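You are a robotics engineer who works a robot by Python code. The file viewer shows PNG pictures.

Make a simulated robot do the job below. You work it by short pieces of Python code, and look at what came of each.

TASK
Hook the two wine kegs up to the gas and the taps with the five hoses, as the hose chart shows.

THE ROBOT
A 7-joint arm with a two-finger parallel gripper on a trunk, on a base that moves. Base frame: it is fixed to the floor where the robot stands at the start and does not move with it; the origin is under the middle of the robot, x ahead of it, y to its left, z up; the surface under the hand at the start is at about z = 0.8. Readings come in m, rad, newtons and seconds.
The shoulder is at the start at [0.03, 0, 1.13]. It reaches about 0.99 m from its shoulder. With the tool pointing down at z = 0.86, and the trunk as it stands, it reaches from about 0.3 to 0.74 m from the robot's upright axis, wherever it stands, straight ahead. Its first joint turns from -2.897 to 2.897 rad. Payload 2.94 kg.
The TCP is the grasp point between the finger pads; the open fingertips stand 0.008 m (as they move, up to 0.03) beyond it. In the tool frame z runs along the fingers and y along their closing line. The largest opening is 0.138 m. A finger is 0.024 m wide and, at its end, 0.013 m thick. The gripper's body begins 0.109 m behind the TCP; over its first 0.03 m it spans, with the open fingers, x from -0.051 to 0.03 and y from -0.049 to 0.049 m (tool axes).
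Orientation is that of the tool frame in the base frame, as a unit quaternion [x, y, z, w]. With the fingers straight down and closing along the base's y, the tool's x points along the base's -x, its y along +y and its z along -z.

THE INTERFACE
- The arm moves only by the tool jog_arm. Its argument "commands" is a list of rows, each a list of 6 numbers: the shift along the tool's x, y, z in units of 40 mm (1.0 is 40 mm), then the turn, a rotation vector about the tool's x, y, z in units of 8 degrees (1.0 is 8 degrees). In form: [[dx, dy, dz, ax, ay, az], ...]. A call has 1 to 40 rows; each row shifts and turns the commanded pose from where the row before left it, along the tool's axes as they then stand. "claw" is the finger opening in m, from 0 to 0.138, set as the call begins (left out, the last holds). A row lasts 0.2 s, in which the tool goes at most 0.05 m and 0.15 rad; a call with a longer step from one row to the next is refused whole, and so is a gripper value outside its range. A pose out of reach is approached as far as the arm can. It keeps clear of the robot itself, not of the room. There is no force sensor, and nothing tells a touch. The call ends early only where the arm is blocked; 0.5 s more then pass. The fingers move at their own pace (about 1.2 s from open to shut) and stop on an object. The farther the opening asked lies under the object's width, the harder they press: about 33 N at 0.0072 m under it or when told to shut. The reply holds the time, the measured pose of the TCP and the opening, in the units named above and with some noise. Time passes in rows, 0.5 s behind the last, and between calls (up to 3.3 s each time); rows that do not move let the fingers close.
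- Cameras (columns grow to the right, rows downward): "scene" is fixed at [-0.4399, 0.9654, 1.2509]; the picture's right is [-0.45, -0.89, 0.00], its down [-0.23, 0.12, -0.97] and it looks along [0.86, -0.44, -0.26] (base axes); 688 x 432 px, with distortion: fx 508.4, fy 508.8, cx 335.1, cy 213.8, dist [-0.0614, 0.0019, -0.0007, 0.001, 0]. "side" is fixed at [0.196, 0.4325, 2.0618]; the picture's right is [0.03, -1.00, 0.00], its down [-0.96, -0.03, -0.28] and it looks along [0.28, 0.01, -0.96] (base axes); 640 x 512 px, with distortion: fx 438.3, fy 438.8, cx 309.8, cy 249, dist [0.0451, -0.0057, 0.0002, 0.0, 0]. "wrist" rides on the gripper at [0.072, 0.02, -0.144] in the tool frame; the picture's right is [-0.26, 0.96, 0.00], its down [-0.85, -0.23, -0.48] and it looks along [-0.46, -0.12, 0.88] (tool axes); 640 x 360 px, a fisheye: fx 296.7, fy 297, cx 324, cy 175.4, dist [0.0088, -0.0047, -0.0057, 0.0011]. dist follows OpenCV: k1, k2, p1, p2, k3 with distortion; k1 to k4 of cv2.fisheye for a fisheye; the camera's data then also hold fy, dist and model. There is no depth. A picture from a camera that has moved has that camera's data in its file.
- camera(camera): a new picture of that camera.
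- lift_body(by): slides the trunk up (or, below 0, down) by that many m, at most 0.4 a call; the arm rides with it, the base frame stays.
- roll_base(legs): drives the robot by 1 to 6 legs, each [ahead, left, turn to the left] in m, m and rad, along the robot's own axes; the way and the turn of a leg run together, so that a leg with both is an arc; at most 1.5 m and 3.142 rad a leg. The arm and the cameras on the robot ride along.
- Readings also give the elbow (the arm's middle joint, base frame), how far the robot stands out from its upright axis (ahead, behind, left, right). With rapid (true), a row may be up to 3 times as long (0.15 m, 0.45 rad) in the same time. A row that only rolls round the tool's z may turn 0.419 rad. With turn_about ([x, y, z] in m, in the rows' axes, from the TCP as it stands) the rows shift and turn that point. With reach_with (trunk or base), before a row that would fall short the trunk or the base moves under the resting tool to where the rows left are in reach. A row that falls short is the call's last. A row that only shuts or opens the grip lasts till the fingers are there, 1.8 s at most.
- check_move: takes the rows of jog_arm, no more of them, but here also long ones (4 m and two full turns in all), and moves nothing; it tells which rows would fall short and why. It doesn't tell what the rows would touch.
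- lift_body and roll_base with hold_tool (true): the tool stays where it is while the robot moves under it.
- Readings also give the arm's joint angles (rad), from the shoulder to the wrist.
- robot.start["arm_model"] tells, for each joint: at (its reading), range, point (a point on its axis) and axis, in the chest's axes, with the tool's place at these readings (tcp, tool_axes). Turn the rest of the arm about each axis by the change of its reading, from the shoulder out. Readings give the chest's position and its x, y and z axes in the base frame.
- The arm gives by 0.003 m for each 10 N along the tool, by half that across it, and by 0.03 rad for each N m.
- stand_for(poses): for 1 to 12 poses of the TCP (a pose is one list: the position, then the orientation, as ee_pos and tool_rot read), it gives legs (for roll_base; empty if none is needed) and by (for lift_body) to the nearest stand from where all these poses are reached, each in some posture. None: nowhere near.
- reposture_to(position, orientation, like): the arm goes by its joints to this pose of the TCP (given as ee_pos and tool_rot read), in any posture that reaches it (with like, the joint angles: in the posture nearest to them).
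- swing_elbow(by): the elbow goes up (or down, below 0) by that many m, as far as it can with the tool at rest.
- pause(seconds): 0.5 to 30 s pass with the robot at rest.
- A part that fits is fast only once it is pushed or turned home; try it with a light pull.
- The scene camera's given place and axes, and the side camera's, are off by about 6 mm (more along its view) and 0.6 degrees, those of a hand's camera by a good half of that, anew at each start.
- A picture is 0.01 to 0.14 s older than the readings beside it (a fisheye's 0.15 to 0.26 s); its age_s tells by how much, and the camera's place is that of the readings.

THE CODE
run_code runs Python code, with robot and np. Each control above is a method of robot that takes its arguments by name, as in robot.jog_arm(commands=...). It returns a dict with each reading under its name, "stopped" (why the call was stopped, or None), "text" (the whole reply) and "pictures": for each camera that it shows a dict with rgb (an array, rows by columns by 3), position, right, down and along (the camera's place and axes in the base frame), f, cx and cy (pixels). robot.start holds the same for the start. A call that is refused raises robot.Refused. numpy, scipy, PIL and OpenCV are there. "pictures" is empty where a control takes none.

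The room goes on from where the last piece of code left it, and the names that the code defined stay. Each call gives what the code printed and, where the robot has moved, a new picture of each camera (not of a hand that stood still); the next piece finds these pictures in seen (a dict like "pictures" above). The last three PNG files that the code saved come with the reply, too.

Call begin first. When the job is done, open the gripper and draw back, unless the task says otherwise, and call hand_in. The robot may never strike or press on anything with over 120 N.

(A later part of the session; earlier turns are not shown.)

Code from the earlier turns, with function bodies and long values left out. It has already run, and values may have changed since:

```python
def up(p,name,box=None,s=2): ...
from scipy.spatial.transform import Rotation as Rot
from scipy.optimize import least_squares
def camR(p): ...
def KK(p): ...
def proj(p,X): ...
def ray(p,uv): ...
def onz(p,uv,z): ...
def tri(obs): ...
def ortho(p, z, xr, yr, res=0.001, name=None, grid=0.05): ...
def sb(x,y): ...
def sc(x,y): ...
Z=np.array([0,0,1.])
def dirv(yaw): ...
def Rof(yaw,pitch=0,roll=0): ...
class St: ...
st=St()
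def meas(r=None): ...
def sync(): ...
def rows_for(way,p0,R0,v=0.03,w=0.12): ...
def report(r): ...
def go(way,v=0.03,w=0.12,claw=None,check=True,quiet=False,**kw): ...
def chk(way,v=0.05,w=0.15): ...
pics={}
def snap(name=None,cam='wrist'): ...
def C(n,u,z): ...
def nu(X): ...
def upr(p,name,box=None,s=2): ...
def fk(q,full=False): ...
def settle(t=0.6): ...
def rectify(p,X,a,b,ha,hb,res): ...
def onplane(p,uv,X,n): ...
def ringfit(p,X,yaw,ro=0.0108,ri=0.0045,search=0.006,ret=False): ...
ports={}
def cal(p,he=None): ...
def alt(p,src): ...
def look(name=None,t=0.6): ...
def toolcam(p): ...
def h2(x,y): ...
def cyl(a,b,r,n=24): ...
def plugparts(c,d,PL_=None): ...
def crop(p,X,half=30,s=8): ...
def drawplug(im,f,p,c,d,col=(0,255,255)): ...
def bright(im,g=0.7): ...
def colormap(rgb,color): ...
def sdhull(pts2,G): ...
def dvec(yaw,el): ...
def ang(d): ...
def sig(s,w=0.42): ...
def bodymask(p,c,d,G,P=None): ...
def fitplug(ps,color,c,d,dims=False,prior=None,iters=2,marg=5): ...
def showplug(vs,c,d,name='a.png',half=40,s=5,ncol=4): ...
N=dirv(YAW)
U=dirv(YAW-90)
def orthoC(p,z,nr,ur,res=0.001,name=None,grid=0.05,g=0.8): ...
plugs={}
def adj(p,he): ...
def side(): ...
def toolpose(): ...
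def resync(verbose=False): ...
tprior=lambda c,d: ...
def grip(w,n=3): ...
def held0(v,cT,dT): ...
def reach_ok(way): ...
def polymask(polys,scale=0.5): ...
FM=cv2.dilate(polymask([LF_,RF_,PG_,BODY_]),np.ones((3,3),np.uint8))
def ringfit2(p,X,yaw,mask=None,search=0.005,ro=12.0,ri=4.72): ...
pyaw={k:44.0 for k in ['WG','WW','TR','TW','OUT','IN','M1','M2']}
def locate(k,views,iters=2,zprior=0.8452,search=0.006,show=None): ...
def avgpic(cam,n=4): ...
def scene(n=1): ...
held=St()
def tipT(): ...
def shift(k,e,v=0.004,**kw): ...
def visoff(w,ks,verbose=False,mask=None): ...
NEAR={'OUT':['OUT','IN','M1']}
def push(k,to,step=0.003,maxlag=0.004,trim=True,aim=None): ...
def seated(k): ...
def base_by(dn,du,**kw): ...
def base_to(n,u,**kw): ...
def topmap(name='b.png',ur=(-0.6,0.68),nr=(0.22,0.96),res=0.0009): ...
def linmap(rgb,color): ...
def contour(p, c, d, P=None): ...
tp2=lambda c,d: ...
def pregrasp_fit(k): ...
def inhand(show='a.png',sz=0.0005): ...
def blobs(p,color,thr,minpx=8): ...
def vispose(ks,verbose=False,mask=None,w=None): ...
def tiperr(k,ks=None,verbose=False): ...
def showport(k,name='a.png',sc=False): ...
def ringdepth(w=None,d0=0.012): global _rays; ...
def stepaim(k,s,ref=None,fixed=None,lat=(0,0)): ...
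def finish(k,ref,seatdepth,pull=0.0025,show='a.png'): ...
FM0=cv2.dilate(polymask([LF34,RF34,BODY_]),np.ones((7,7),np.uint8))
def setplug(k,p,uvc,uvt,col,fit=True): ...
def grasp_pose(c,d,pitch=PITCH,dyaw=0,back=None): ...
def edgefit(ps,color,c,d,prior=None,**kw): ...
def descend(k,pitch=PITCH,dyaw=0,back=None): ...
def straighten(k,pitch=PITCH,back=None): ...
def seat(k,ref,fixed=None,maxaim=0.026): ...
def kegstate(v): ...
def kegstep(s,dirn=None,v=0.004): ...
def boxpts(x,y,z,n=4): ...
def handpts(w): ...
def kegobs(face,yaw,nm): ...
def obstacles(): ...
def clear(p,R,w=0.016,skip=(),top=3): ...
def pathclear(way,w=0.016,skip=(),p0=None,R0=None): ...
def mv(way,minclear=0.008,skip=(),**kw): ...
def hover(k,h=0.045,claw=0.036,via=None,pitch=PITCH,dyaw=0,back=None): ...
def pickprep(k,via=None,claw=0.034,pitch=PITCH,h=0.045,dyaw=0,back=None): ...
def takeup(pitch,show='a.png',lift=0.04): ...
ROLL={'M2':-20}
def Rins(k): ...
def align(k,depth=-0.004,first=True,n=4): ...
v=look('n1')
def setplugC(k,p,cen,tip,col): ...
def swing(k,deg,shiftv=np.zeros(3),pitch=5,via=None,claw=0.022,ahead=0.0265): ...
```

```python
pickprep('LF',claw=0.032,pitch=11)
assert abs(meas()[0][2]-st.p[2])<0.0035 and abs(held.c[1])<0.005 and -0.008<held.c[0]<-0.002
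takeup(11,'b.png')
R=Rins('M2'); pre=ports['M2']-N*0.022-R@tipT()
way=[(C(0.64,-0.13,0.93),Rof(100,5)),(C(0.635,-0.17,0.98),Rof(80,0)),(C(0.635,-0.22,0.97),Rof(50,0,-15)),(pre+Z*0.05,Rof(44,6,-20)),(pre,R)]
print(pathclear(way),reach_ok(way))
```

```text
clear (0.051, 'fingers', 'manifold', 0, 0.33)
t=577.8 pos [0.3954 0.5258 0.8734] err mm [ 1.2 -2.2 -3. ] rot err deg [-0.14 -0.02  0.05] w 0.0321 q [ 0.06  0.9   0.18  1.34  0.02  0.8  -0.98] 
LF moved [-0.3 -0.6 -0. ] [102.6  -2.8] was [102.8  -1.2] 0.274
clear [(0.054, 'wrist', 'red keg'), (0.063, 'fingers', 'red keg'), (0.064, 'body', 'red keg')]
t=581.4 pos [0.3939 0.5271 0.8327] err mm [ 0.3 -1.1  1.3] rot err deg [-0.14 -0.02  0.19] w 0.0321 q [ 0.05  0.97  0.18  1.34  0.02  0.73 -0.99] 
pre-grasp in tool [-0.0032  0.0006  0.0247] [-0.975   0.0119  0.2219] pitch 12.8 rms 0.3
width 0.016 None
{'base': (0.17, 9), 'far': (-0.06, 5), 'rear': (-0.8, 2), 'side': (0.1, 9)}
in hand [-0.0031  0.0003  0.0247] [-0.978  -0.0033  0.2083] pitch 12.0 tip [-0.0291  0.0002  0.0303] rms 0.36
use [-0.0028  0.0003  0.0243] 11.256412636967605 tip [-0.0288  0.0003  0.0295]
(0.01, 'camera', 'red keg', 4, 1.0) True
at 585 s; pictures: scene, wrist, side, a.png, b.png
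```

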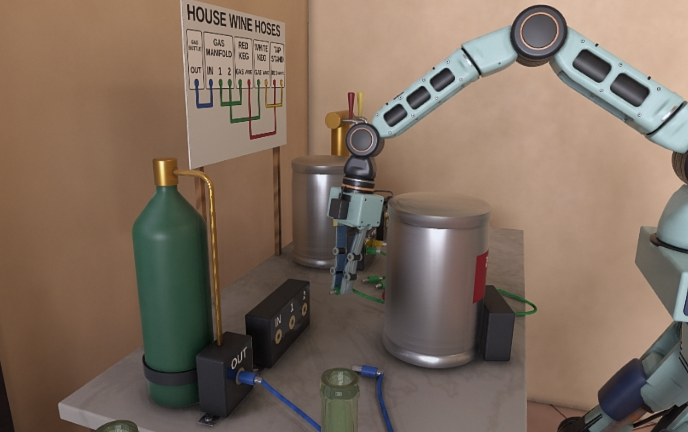

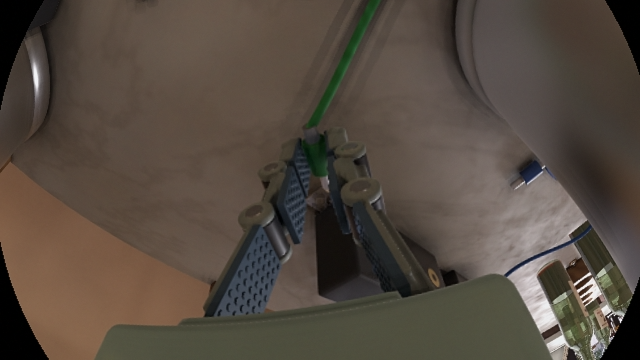

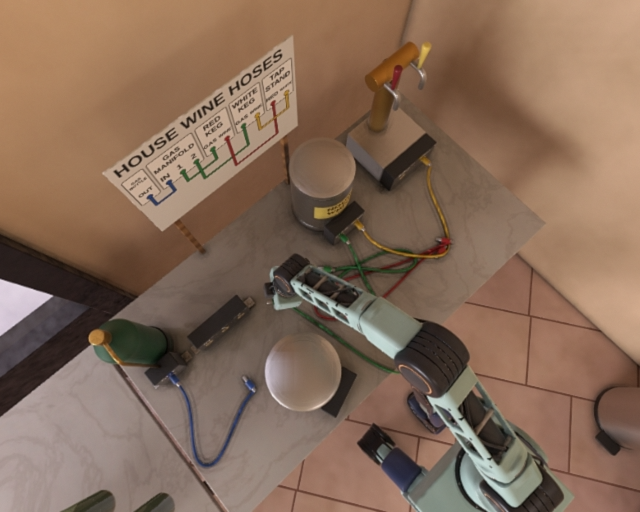

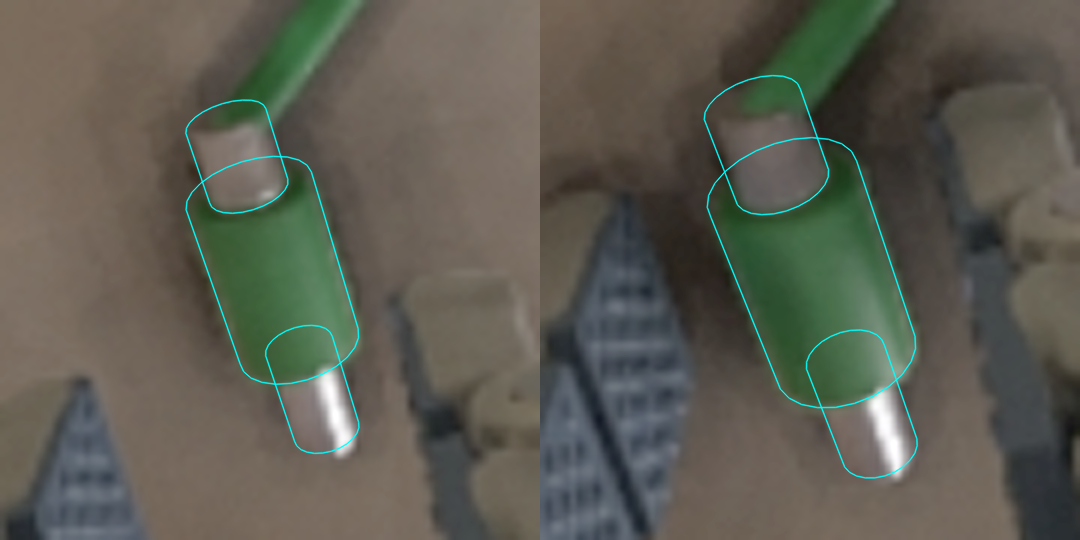

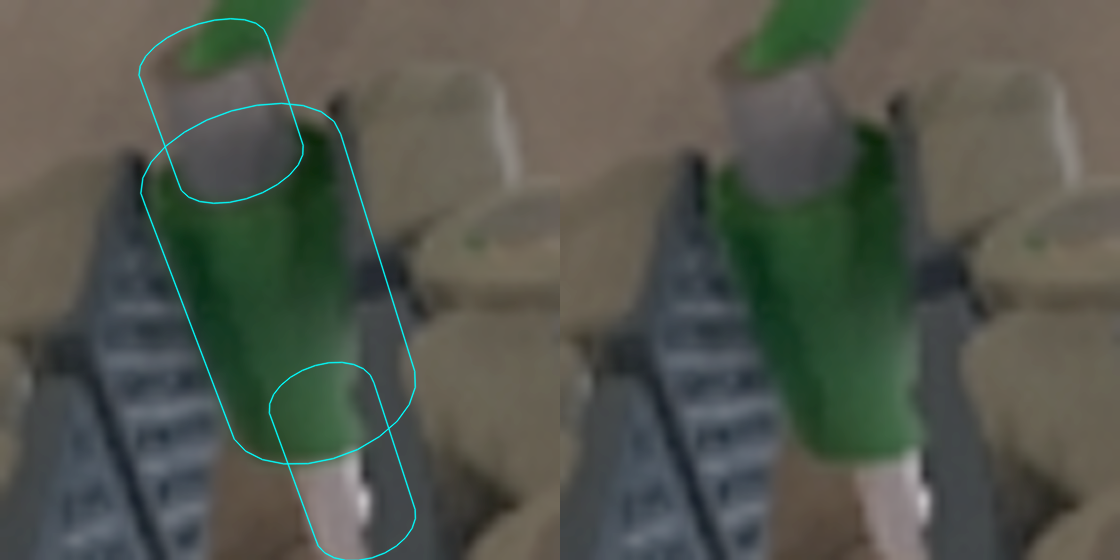

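```python
ROLL['M2']=-25; R=Rins('M2'); pre=ports['M2']-N*0.018-R@tipT()
way=[(C(0.64,-0.13,0.93),Rof(100,5)),(C(0.635,-0.17,0.98),Rof(80,0)),(C(0.635,-0.22,0.97),Rof(50,0,-15))]
mv(way,v=0.012); look('mm1')
mv([(pre+Z*0.05,Rof(44,6,-25))],v=0.012); look('mm2')
mv([(pre,R)],v=0.012); look('mm3')
def rowfit(keys,views,sp=None):
    ob=[]
    for n_,mask in views:
        p=pics[n_]
        for i,k in enumerate(keys):
            uv=proj(p,ports[k])
            if not(20<uv[0]<620 and 10<uv[1]<300): continue
            r=ringfit2(p,ports[k],pyaw[k],mask,0.005)
            if r and r['q']<0.075 and r['vis']>0.9: ob.append((n_,i,r['uv']))
    vn=sorted(set(o[0] for o in ob)); c0=np.mean([ports[k] for k in keys],0); m=(len(keys)-1)/2
    def pos(x,i): return x[:3]+dirv(x[3]-90)*(i-m)*x[4]/1e3
    def res(x):
        r=[]
        for n_,i,uv in ob:
            j=5+3*vn.index(n_); q=dict(pics[n_]); q['position']=q['position']+x[j:j+3]; r+=list((proj(q,pos(x,i))-uv)/0.2)
        return np.concatenate([r,x[5:]/0.0009,[(x[2]-0.8451)/0.0007,(x[3]-pyaw[keys[0]])/1.0]]+([[(x[4]-sp)/0.1]] if sp else []))
    s0=np.linalg.norm(ports[keys[0]]-ports[keys[-1]])/(len(keys)-1)*1e3
    o=least_squares(res,np.concatenate([c0,[pyaw[keys[0]],s0],np.zeros(3*len(vn))]),x_scale=np.r_[[1e-3]*3,1,1,[1e-3]*(3*len(vn))])
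    for i,k in enumerate(keys): ports[k]=pos(o.x,i); pyaw[k]=o.x[3]; print(k,nu(ports[k]))
    print(len(ob),vn,'yaw %.2f spacing %.2f'%(o.x[3],o.x[4]),'rms',np.sqrt(np.mean(o.fun[:2*len(ob)]**2))*0.2)
rowfit(['IN','M1','M2'],[('t%d'%i,FM) for i in range(1,10)]+[(n_,FM) for n_ in ['m1','mm1','mm2','mm3']]+[(n_,FM0) for n_ in ['o2','u0']])
up(pics['mm3'],'a.png')
```

```text
clear (0.033, 'body', 'red keg', 1, 0.4)
t=589.2 pos [0.3032 0.5995 0.9711] err mm [-0.8  0.1  1.1] rot err deg [-0.34 -0.28 -0.09] w 0.016 q [-0.5   0.97 -0.2   0.93 -0.09  1.34  0.31] 
clear (0.026, 'camera', 'red keg', 0, 0.5)
t=591.2 pos [0.3018 0.6031 0.917 ] err mm [-0.8 -0.3  0.9] rot err deg [0.05 0.15 0.38] w 0.016 q [-0.62  1.07 -0.29  0.96 -0.19  1.24  0.52] 
clear (0.022, 'camera', 'red keg', 0, 1.0)
t=593.1 pos [0.3009 0.6009 0.8655] err mm [-1.7 -2.5 -0.6] rot err deg [-0.29  0.06 -0.04] w 0.016 q [-0.67  1.08 -0.32  1.12 -0.22  1.02  0.6 ] 
IN [ 0.6894 -0.3232  0.845 ]
M1 [ 0.6892 -0.2684  0.845 ]
M2 [ 0.689  -0.2136  0.845 ]
25 ['m1', 'mm1', 'mm2', 'mm3', 'o2', 't2', 't3', 't4', 't5', 't6', 't7', 't8', 't9'] yaw 43.79 spacing 54.82 rms 0.06903948672011227
at 594 s; pictures: scene, wrist, side, a.png
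```

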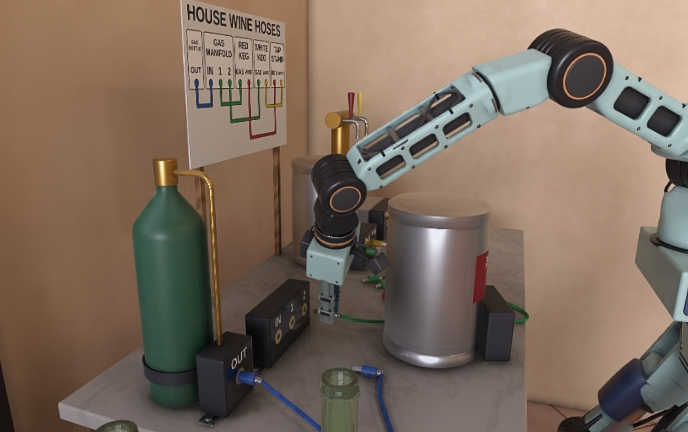

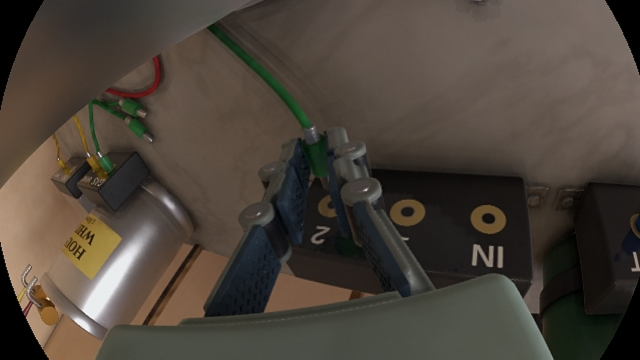

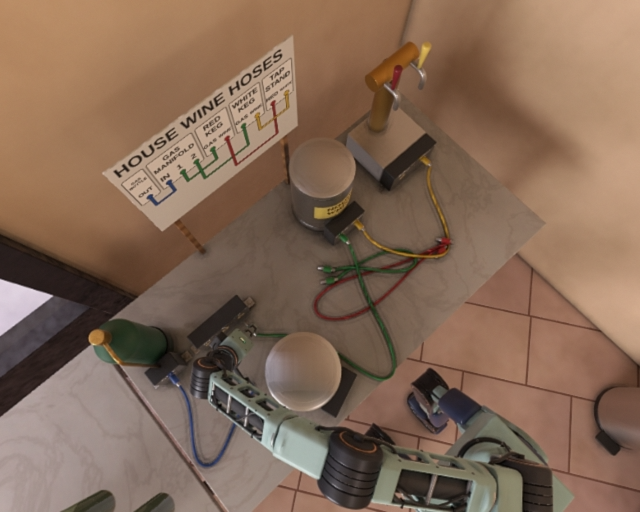

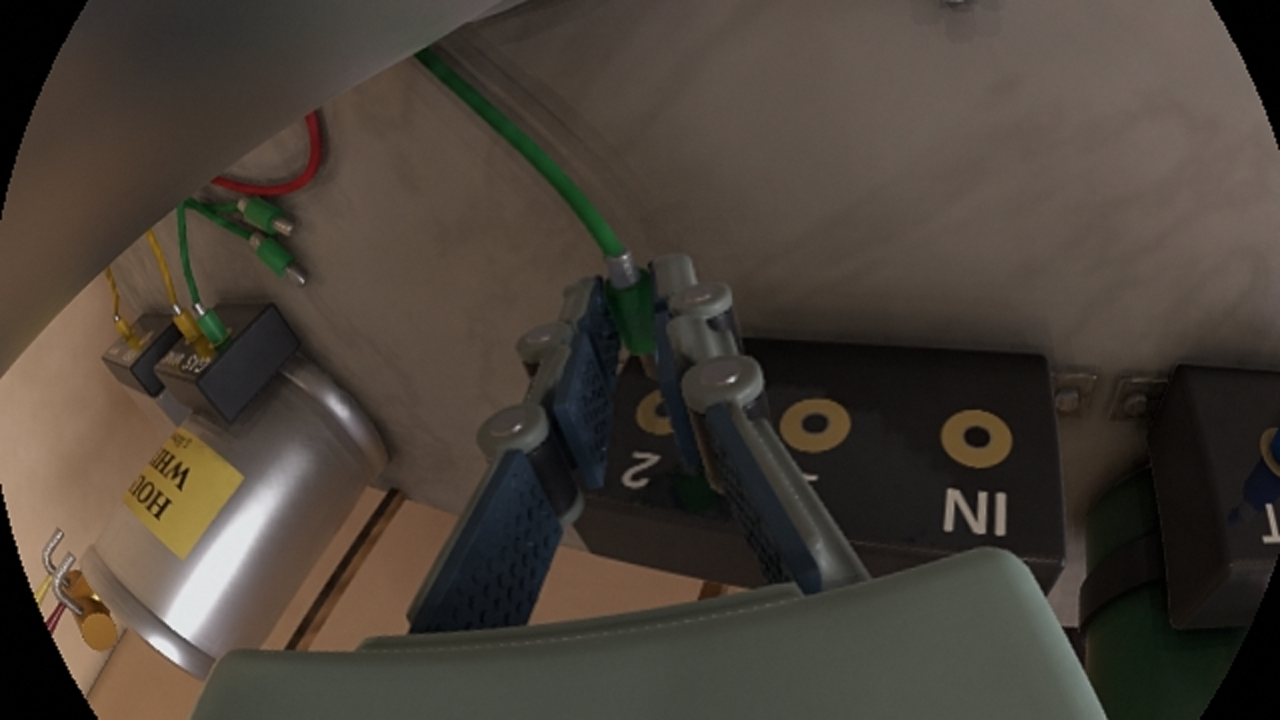

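```python
import inspect
NEAR['M2']=['M2','M1','IN']
align('M2'); w=showport('M2'); print(clear(st.p,st.R))
```

```text
rings [('M2', 0.32, [1.1, -0.1], [0.3, 0.1]), ('M1', 0.92, [0.7, -0.1], [0.1, 0.1]), ('IN', 1.0, [0.3, -0.3], [-0.1, -0.1])]
 tip [-14.2   0.3  -0.5] est [-14.2   0.3  -0.5] ang [0.3 0.1]
 tip [-11.3  -0.7   0.3] est [-11.4  -0.4   0.2] ang [0.3 0.1]
 tip [-8.4  0.6 -0. ] est [-8.8  0.2 -0. ] ang [0.3 0.1]
 tip [-6.  -0.4  0.1] est [-6.4 -0.1  0. ] ang [0.3 0.1]
 tip [-3.1 -0.3  0. ] est [-3.8 -0.1  0. ] ang [0.3 0.1]
[(0.022, 'fingers', 'manifold'), (0.029, 'camera', 'red keg'), (0.055, 'body', 'red keg')]
at 600 s; pictures: scene, wrist, side, a.png
```

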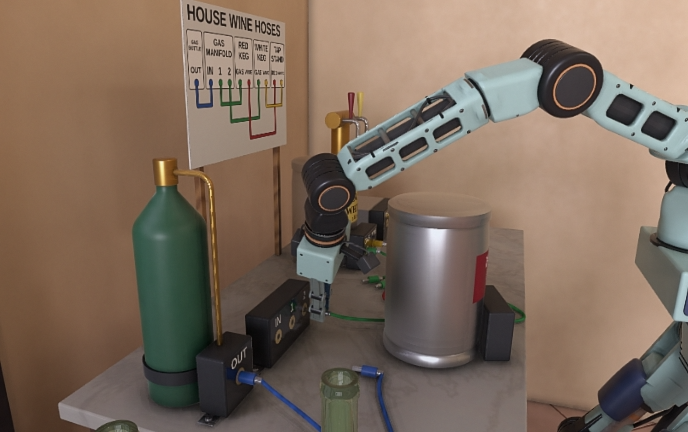

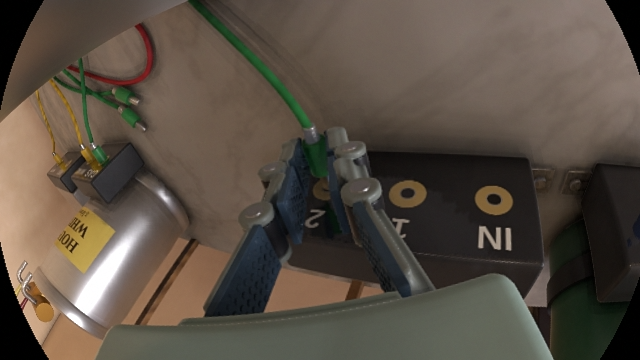

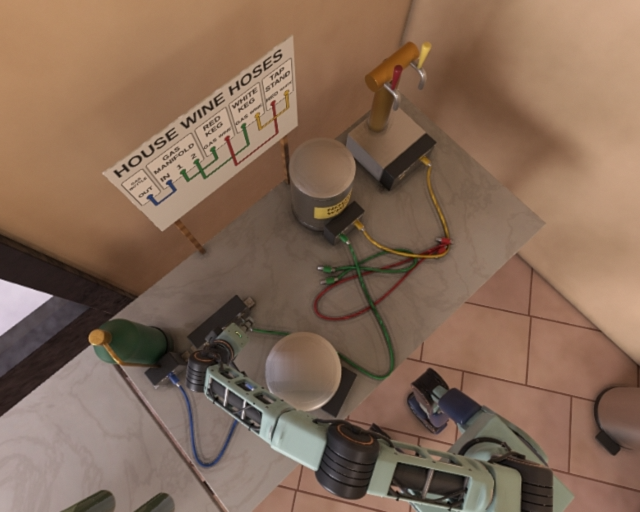

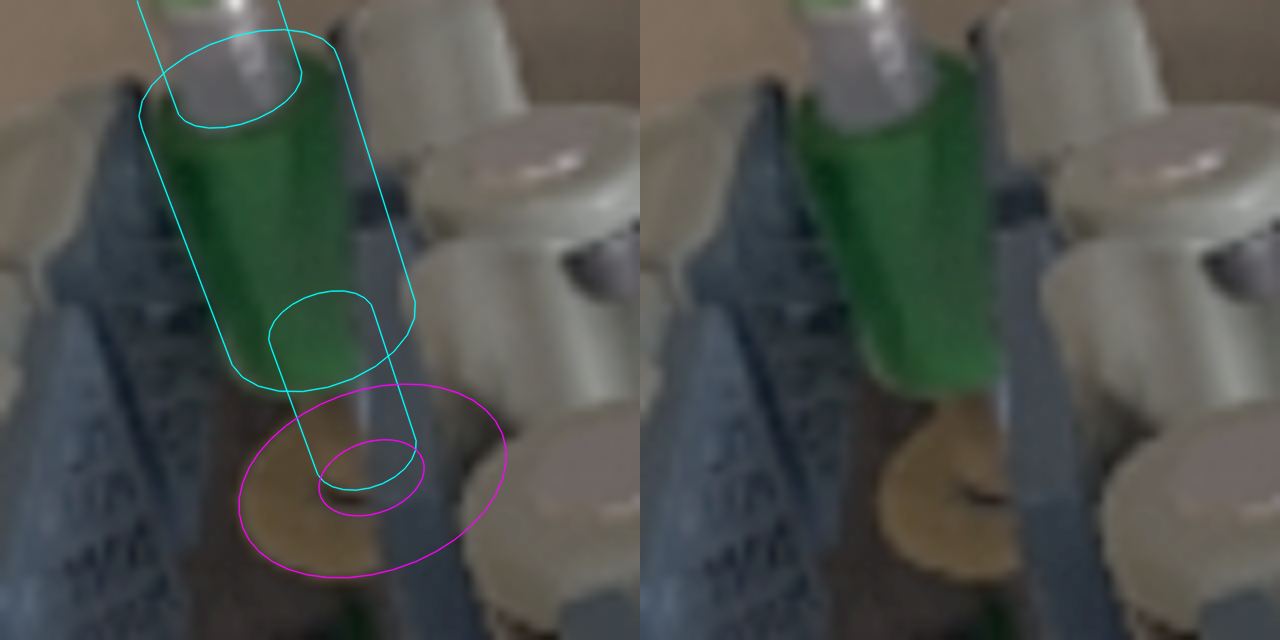

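```python
ok=seat('M2',['M1','IN']); print(ok); w=showport('M2')
```

```text
aim -0.5 ring 0.1 (0.98) tip [-0.2  0.2  0.3] ray 0.1 ang [0.3 0.1] w 0.016 
 aim 2.8 ring 1.9 (0.97) tip [ 2.3  0.3 -0.2] ray 2.1 ang [ 0.2 -0.2] w 0.016 
 aim 6.1 ring 5.3 (0.98) tip [ 5.7  0.3 -0.5] ray 5.2 ang [ 0.2 -0.2] w 0.016 
 aim 9.1 ring 7.6 (0.98) tip [ 8.1  0.2 -0.4] ray 7.7 ang [-0.1 -0.4] w 0.016 
 aim 12.1 ring 8.7 (0.97) tip [ 8.9  0.2 -0.3] ray 8.6 ang [-0.3 -0.4] w 0.016 
 aim 15.1 ring 9.8 (0.96) tip [10.2  0.2 -0.5] ray 9.6 ang [-0.3 -0.6] w 0.016 
 aim 18.1 ring 13.8 (0.94) tip [13.9  0.2 -0.4] ray 13.5 ang [-0.3 -0.4] w 0.016 
 aim 19.7 ring 13.9 (0.94) tip [14.   0.2 -0.3] ray 13.6 ang [-0.4 -0.6] w 0.016 
 aim 21.3 ring 13.8 (0.94) tip [13.9  0.2 -0.3] ray 13.7 ang [-0.4 -0.8] w 0.016 
at stop
True
at 610 s; pictures: scene, wrist, side, a.png
```

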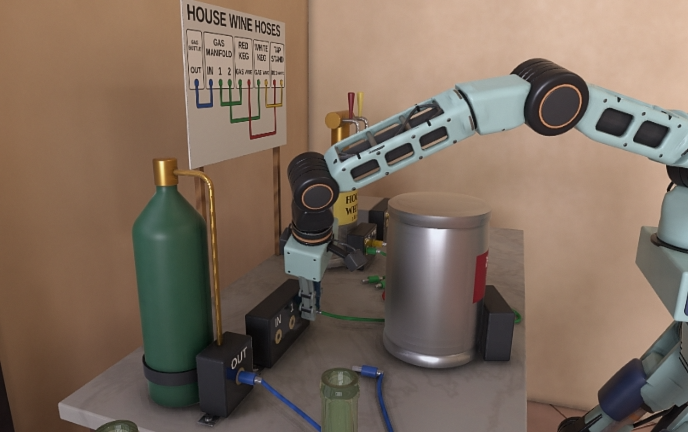

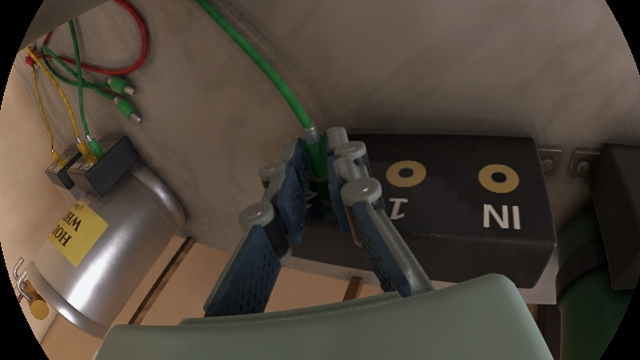

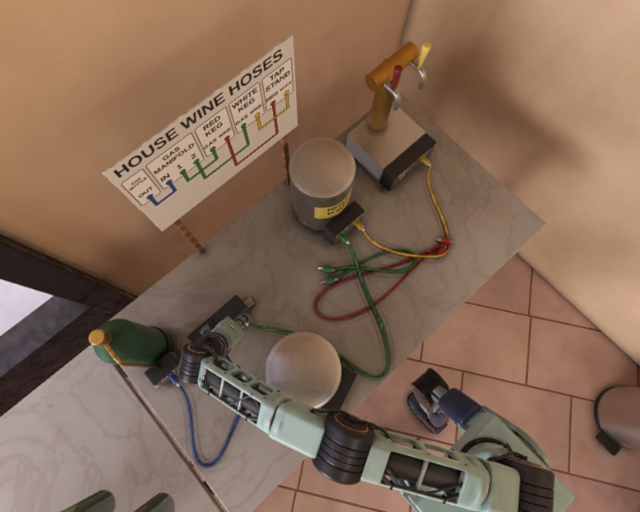

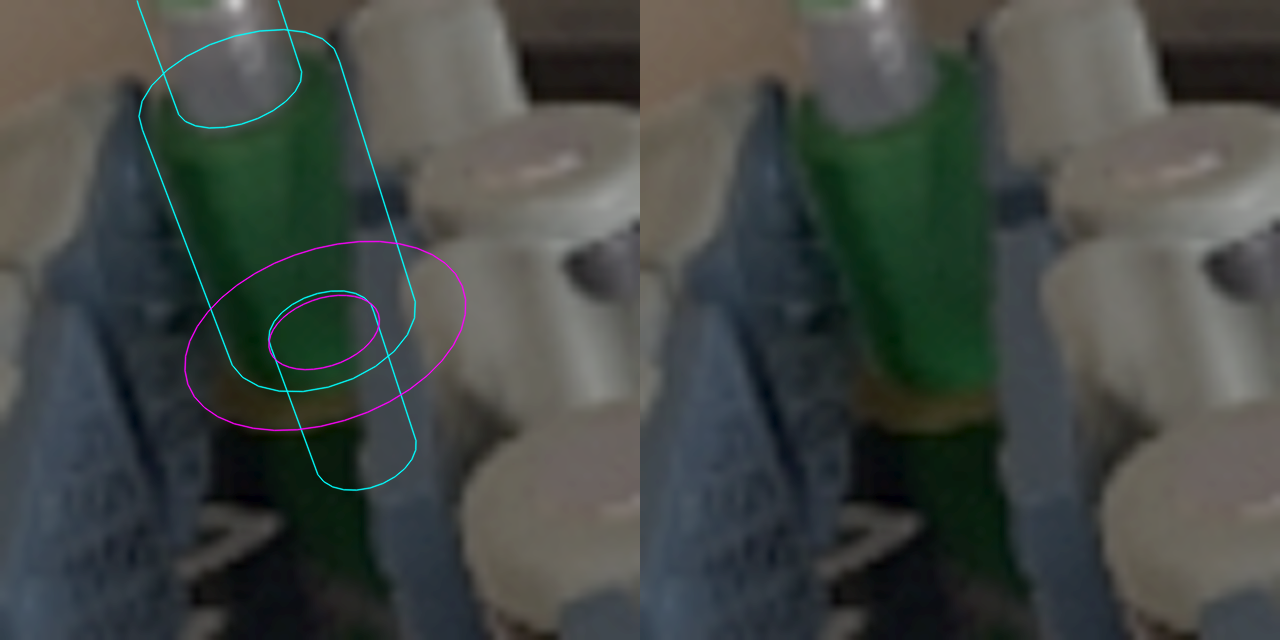

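```python
print(clear(st.p-st.R[:,2]*0.04-dirv(44)*0.011,st.R,0.034))
finish('M2',['M1','IN'],0.0140); print(clear(st.p,st.R,0.034))
```

```text
[(0.015, 'fingers', 'manifold'), (0.047, 'camera', 'red keg'), (0.068, 'body', 'red keg')]
 aim 11.5 ring 13.6 (0.95) tip [14.1  0.2 -0.6] ray 13.5 ang [0.2 0.1] w 0.016 
 aim 16.0 ring 13.7 (0.95) tip [14.1  0.2 -0.2] ray 13.9 ang [ 0.  -0.3] w 0.016 
 aim 14.0 ring 13.8 (0.94) tip [14.   0.2 -0.2] ray 13.8 ang [ 0.1 -0.3] w 0.016 
width 0.0337 None
[(0.014, 'fingers', 'manifold'), (0.046, 'camera', 'red keg'), (0.068, 'body', 'red keg')]
at 618 s; pictures: scene, wrist, side, a.png
```

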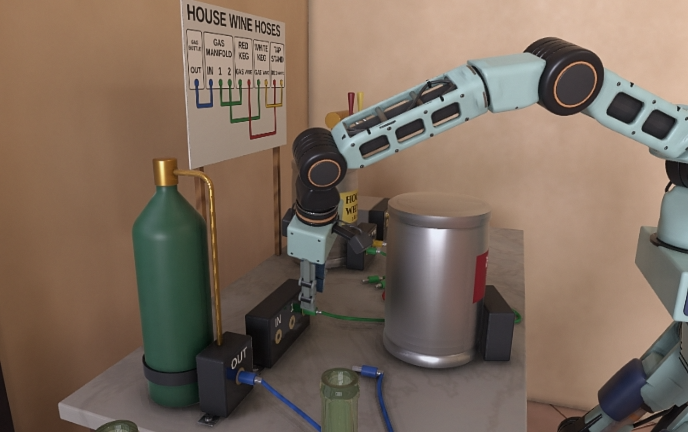

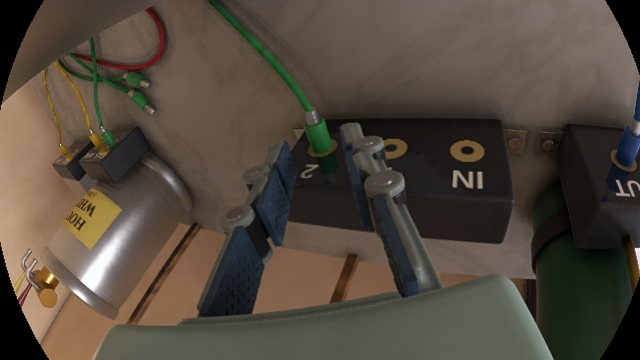

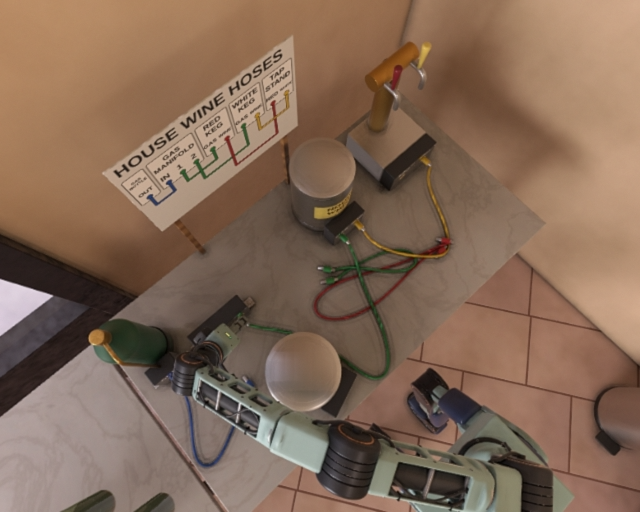

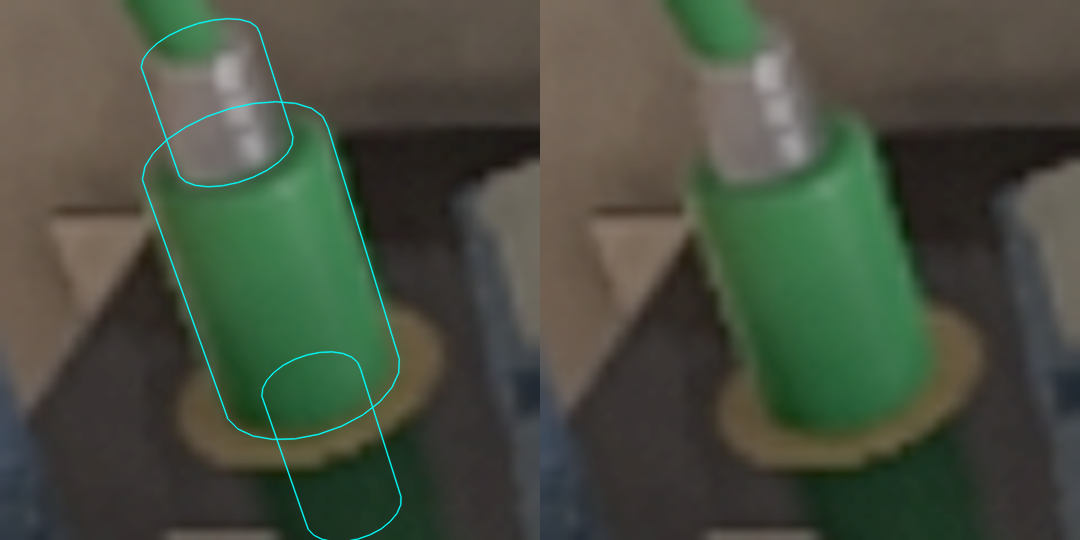

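```python
print(nu(st.p), st.last['joint angles'] if 'joint angles' in st.last else list(st.last.keys()))
c=C(0.535,-0.315,0.8083)
for dy in (0,-10,-20,-30,-40,-50):
    for pit in (13,5,0):
        p,R=grasp_pose(c,dirv(44),pit,dy); print(dy,pit,clear(p,R,0.034,top=2))
way=[(C(0.66,-0.225,0.96),Rof(44,5,-12)),(C(0.60,-0.33,0.96),Rof(44,5,0)),(C(0.56,-0.345,0.93),Rof(44,5,0))]
print(pathclear(way,0.034), reach_ok(way))
```

```text
[ 0.6584 -0.2402  0.9027] [-0.639, 1.112, -0.309, 0.925, -0.211, 1.162, 0.557]
0 13 [(-0.005, 'wrist', 'red keg'), (-0.002, 'body', 'red keg')]
0 5 [(0.001, 'body', 'red keg'), (0.004, 'wrist', 'red keg')]
0 0 [(0.006, 'body', 'red keg'), (0.012, 'wrist', 'red keg')]
-10 13 [(0.005, 'wrist', 'red keg'), (0.008, 'fingers', 'red keg')]
-10 5 [(0.008, 'wrist', 'red keg'), (0.009, 'body', 'red keg')]
-10 0 [(0.01, 'body', 'red keg'), (0.012, 'wrist', 'red keg')]
-20 13 [(0.014, 'fingers', 'red keg'), (0.015, 'body', 'red keg')]
-20 5 [(0.012, 'wrist', 'red keg'), (0.014, 'fingers', 'red keg')]
-20 0 [(0.013, 'wrist', 'red keg'), (0.014, 'fingers', 'red keg')]
-30 13 [(0.017, 'body', 'red keg'), (0.018, 'fingers', 'red keg')]
-30 5 [(0.016, 'fingers', 'red keg'), (0.016, 'wrist', 'red keg')]
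-30 0 [(0.013, 'wrist', 'red keg'), (0.016, 'fingers', 'red keg')]
-40 13 [(0.019, 'body', 'red keg'), (0.024, 'fingers', 'red keg')]
-40 5 [(0.015, 'body', 'red keg'), (0.018, 'fingers', 'red keg')]
-40 0 [(0.014, 'body', 'red keg'), (0.014, 'wrist', 'red keg')]
-50 13 [(0.024, 'body', 'red keg'), (0.028, 'fingers', 'red keg')]
-50 5 [(0.015, 'body', 'red keg'), (0.022, 'fingers', 'red keg')]
-50 0 [(0.011, 'body', 'red keg'), (0.015, 'wrist', 'red keg')]
(0.014, 'fingers', 'manifold', 0, 0.25) True
at 618 s; pictures: scene, wrist, side
```

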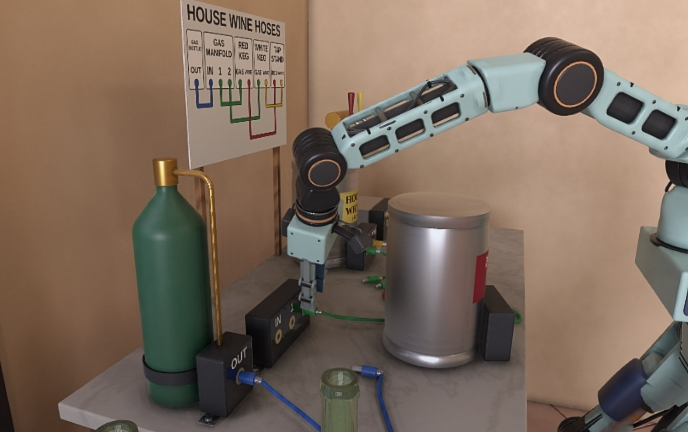

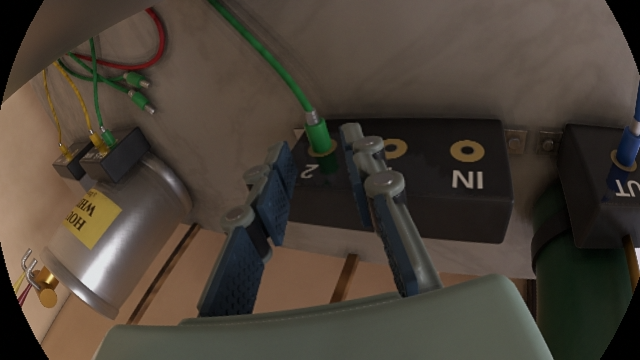

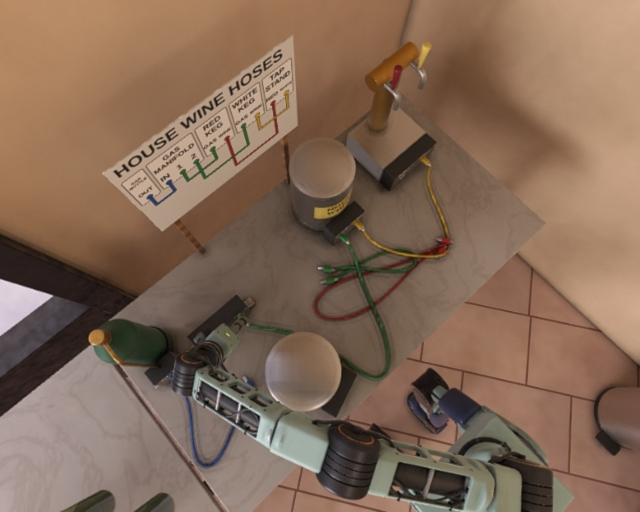

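```python
way=[(C(0.655,-0.24,0.95),None),(C(0.63,-0.28,0.96),Rof(44,5,-12)),(C(0.60,-0.33,0.95),Rof(38,5,0)),(C(0.565,-0.34,0.90),Rof(30,5,0))]
mv(way); resync(); v=look('bl2'); orthoC(v,0.8083,(0.42,0.70),(-0.48,-0.2),0.0004,'a.png',True)
```

```text
clear (0.015, 'fingers', 'manifold', 0, 0.25)
t=620.3 pos [0.1711 0.6358 0.9009] err mm [ 0.9 -1.3  0.9] rot err deg [-0.28 -0.41 -0.08] w 0.0337 q [-0.66  0.88 -0.19  1.28  0.1   0.94  0.74]
at 621 s; pictures: scene, wrist, side, a.png
```

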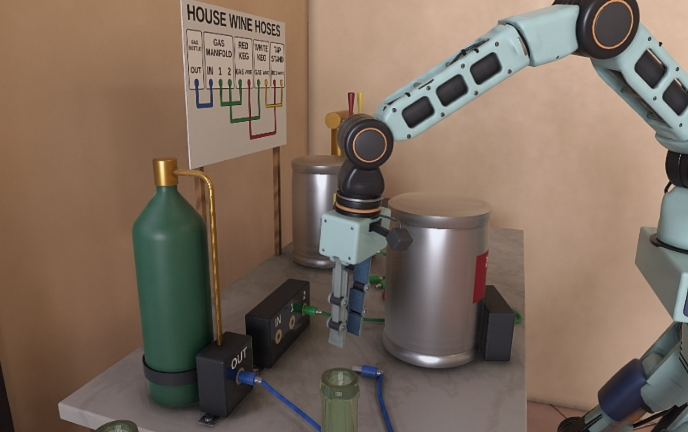

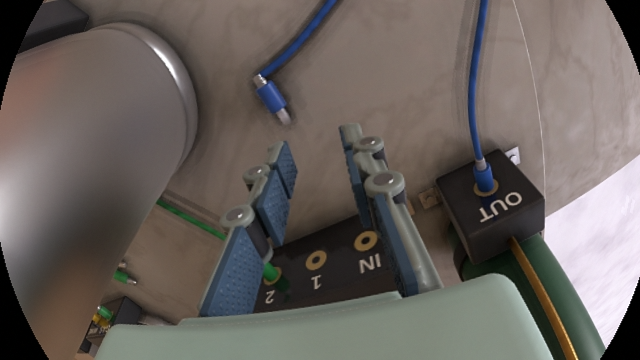

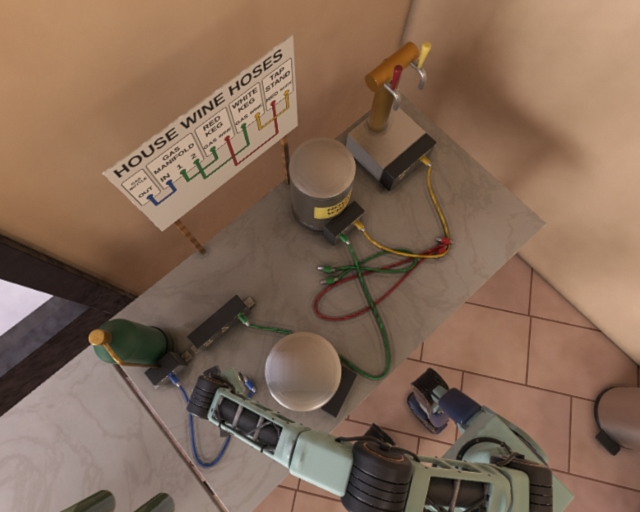

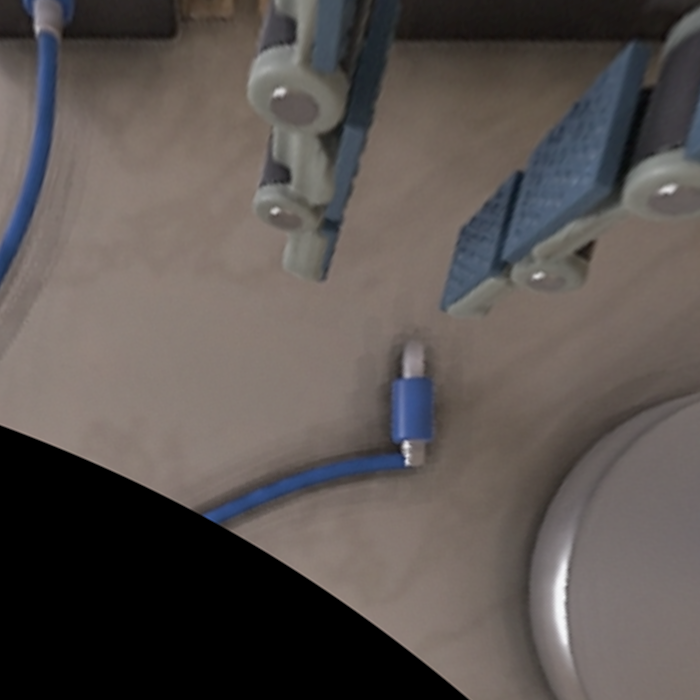

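```python
setplugC('B2',pics['bl2'],(0.5364,-0.3148),(0.563,-0.3144),'blue')
c,d,col=plugs['B2']; print(nu(c),ang(d))
p,R=grasp_pose(c,d,13,-22); print(clear(p,R,0.036), clear(p+Z*0.045,R,0.036))
pickprep('B2',claw=0.036,pitch=13,dyaw=-22)
```

```text
B2 [ 0.5349 -0.3151  0.8081] [41.5 -6.8] 0.27
[ 0.5349 -0.3151  0.8081] (np.float64(41.520345655344464), np.float64(-6.757563814860969))
[(0.016, 'fingers', 'red keg'), (0.017, 'body', 'red keg'), (0.02, 'wrist', 'red keg')] [(0.016, 'fingers', 'red keg'), (0.017, 'body', 'red keg'), (0.029, 'flange', 'red keg')]
clear (0.016, 'fingers', 'red keg', 0, 1.0)
t=622.4 pos [0.1558 0.5962 0.8797] err mm [-1.2  1.1  3.1] rot err deg [0.06 0.07 0.19] w 0.0356 q [-0.84  0.8  -0.33  1.58  0.06  0.68  1.02] 
B2 moved [ 0.8  1.9 -0.1] [43.1 -2.7] was [41.5 -6.8] 0.247
clear [(0.014, 'fingers', 'red keg'), (0.015, 'body', 'red keg'), (0.016, 'wrist', 'red keg')]
t=625.1 pos [0.1622 0.5941 0.8321] err mm [3.2 0.1 0.5] rot err deg [ 0.03  0.29 -0.47] w 0.0356 q [-0.82  0.88 -0.3   1.58  0.07  0.59  1.  ] 
pre-grasp in tool [-0.0021  0.0004  0.0251] [-0.8948  0.3785  0.2368] pitch 14.8 rms 0.26
at 626 s; pictures: scene, wrist, side, a.png
```

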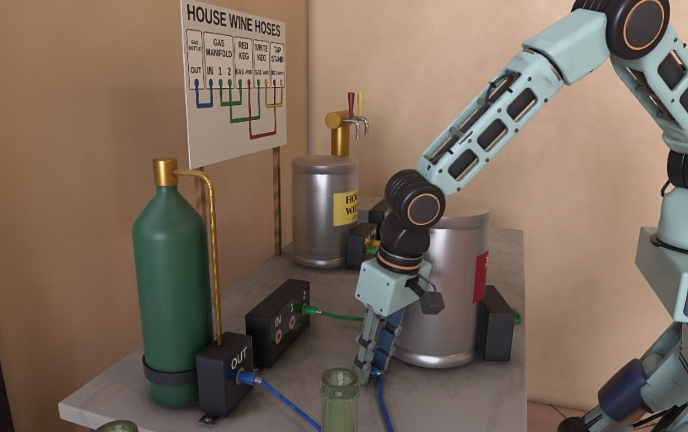

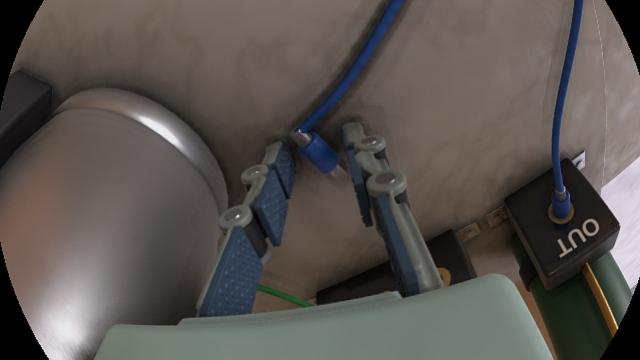

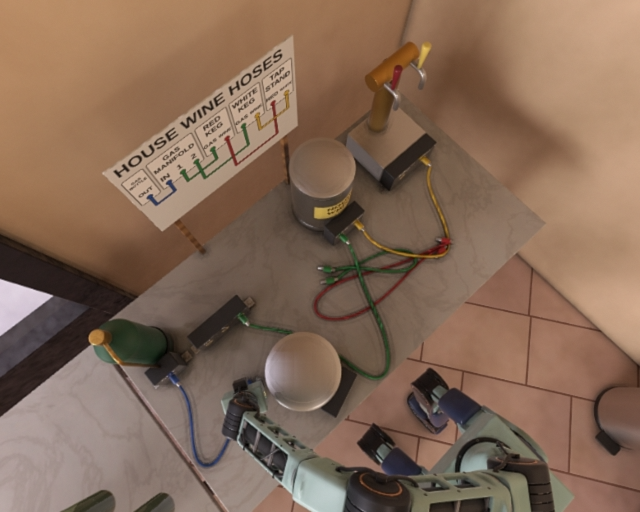

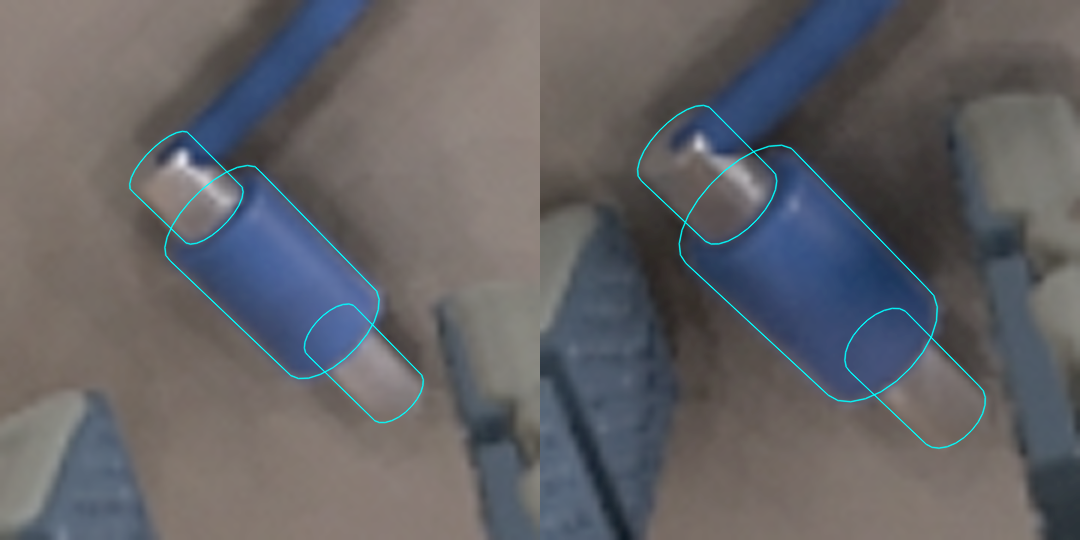

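```python
vv,c2,d2=straighten('B2'); showplug([vv],c2,d2,'a.png',45,8)
```

```text
width 0.0225 None
width 0.0162 None
width 0.0295 None
pre-grasp in tool [-0.005   0.0001  0.0255] [-0.9736  0.002   0.2283] pitch 13.2 rms 0.33
at 632 s; pictures: scene, wrist, side, a.png
```

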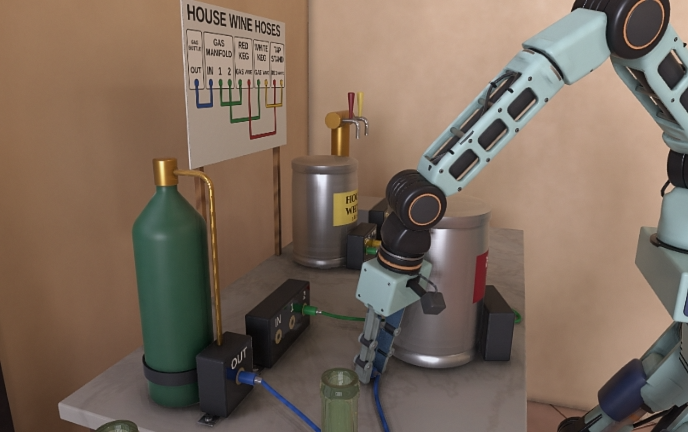

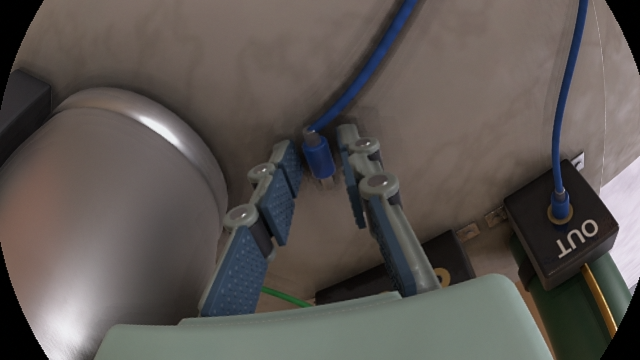

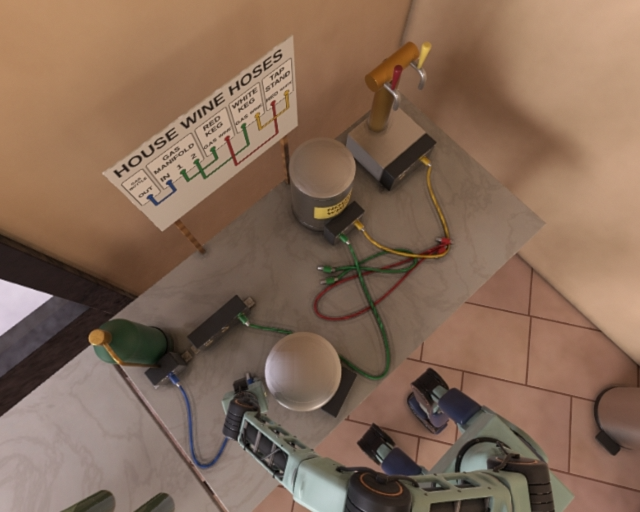

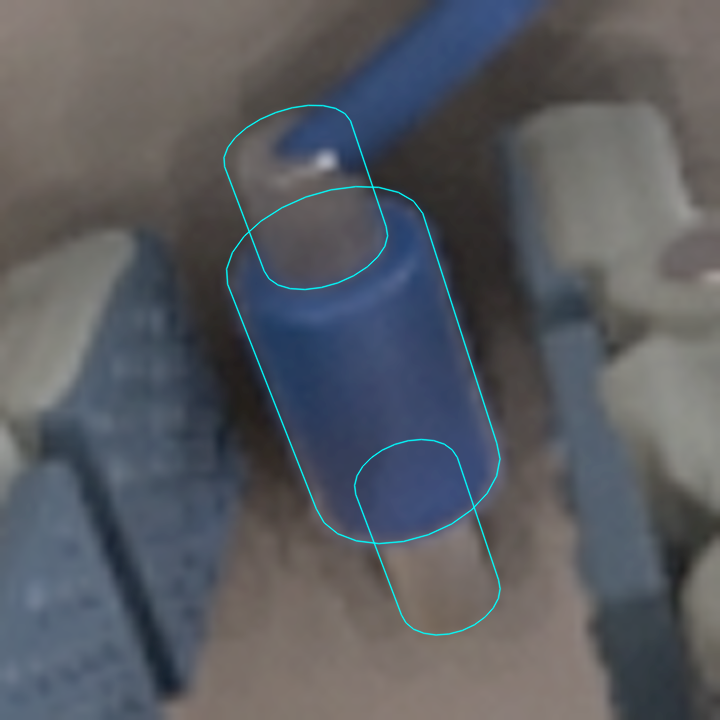

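```python
takeup(13)
NEAR['IN']=['IN','M1','OUT']
R=Rins('IN'); pin=ports['IN']-dirv(44)*0.02-R@tipT(); print(clear(pin,R), clear(pin+dirv(44)*0.04,R))
way=[(C(0.58,-0.33,0.872),Rof(30,13)),(pin,R)]; print(pathclear(way), reach_ok(way))
```

```text
width 0.016 None
{'base': (0.13, 9), 'far': (0.01, 5), 'rear': (-0.93, 1), 'side': (0.2, 7)}
in hand [-0.0054  0.0004  0.0255] [-0.9744  0.021   0.2238] pitch 12.9 tip [-0.0313  0.0009  0.0314] rms 0.31
use [-0.0051  0.0003  0.0251] 12.984316481334478 tip [-0.031   0.0003  0.031 ]
[(0.04, 'fingers', 'manifold'), (0.05, 'body', 'red keg'), (0.054, 'wrist', 'red keg')] [(-0.0, 'fingers', 'manifold'), (0.056, 'fingers', 'OUT'), (0.076, 'wrist', 'red keg')]
(0.021, 'fingers', 'red keg', 0, 0.25) True
at 635 s; pictures: scene, wrist, side, a.png
```

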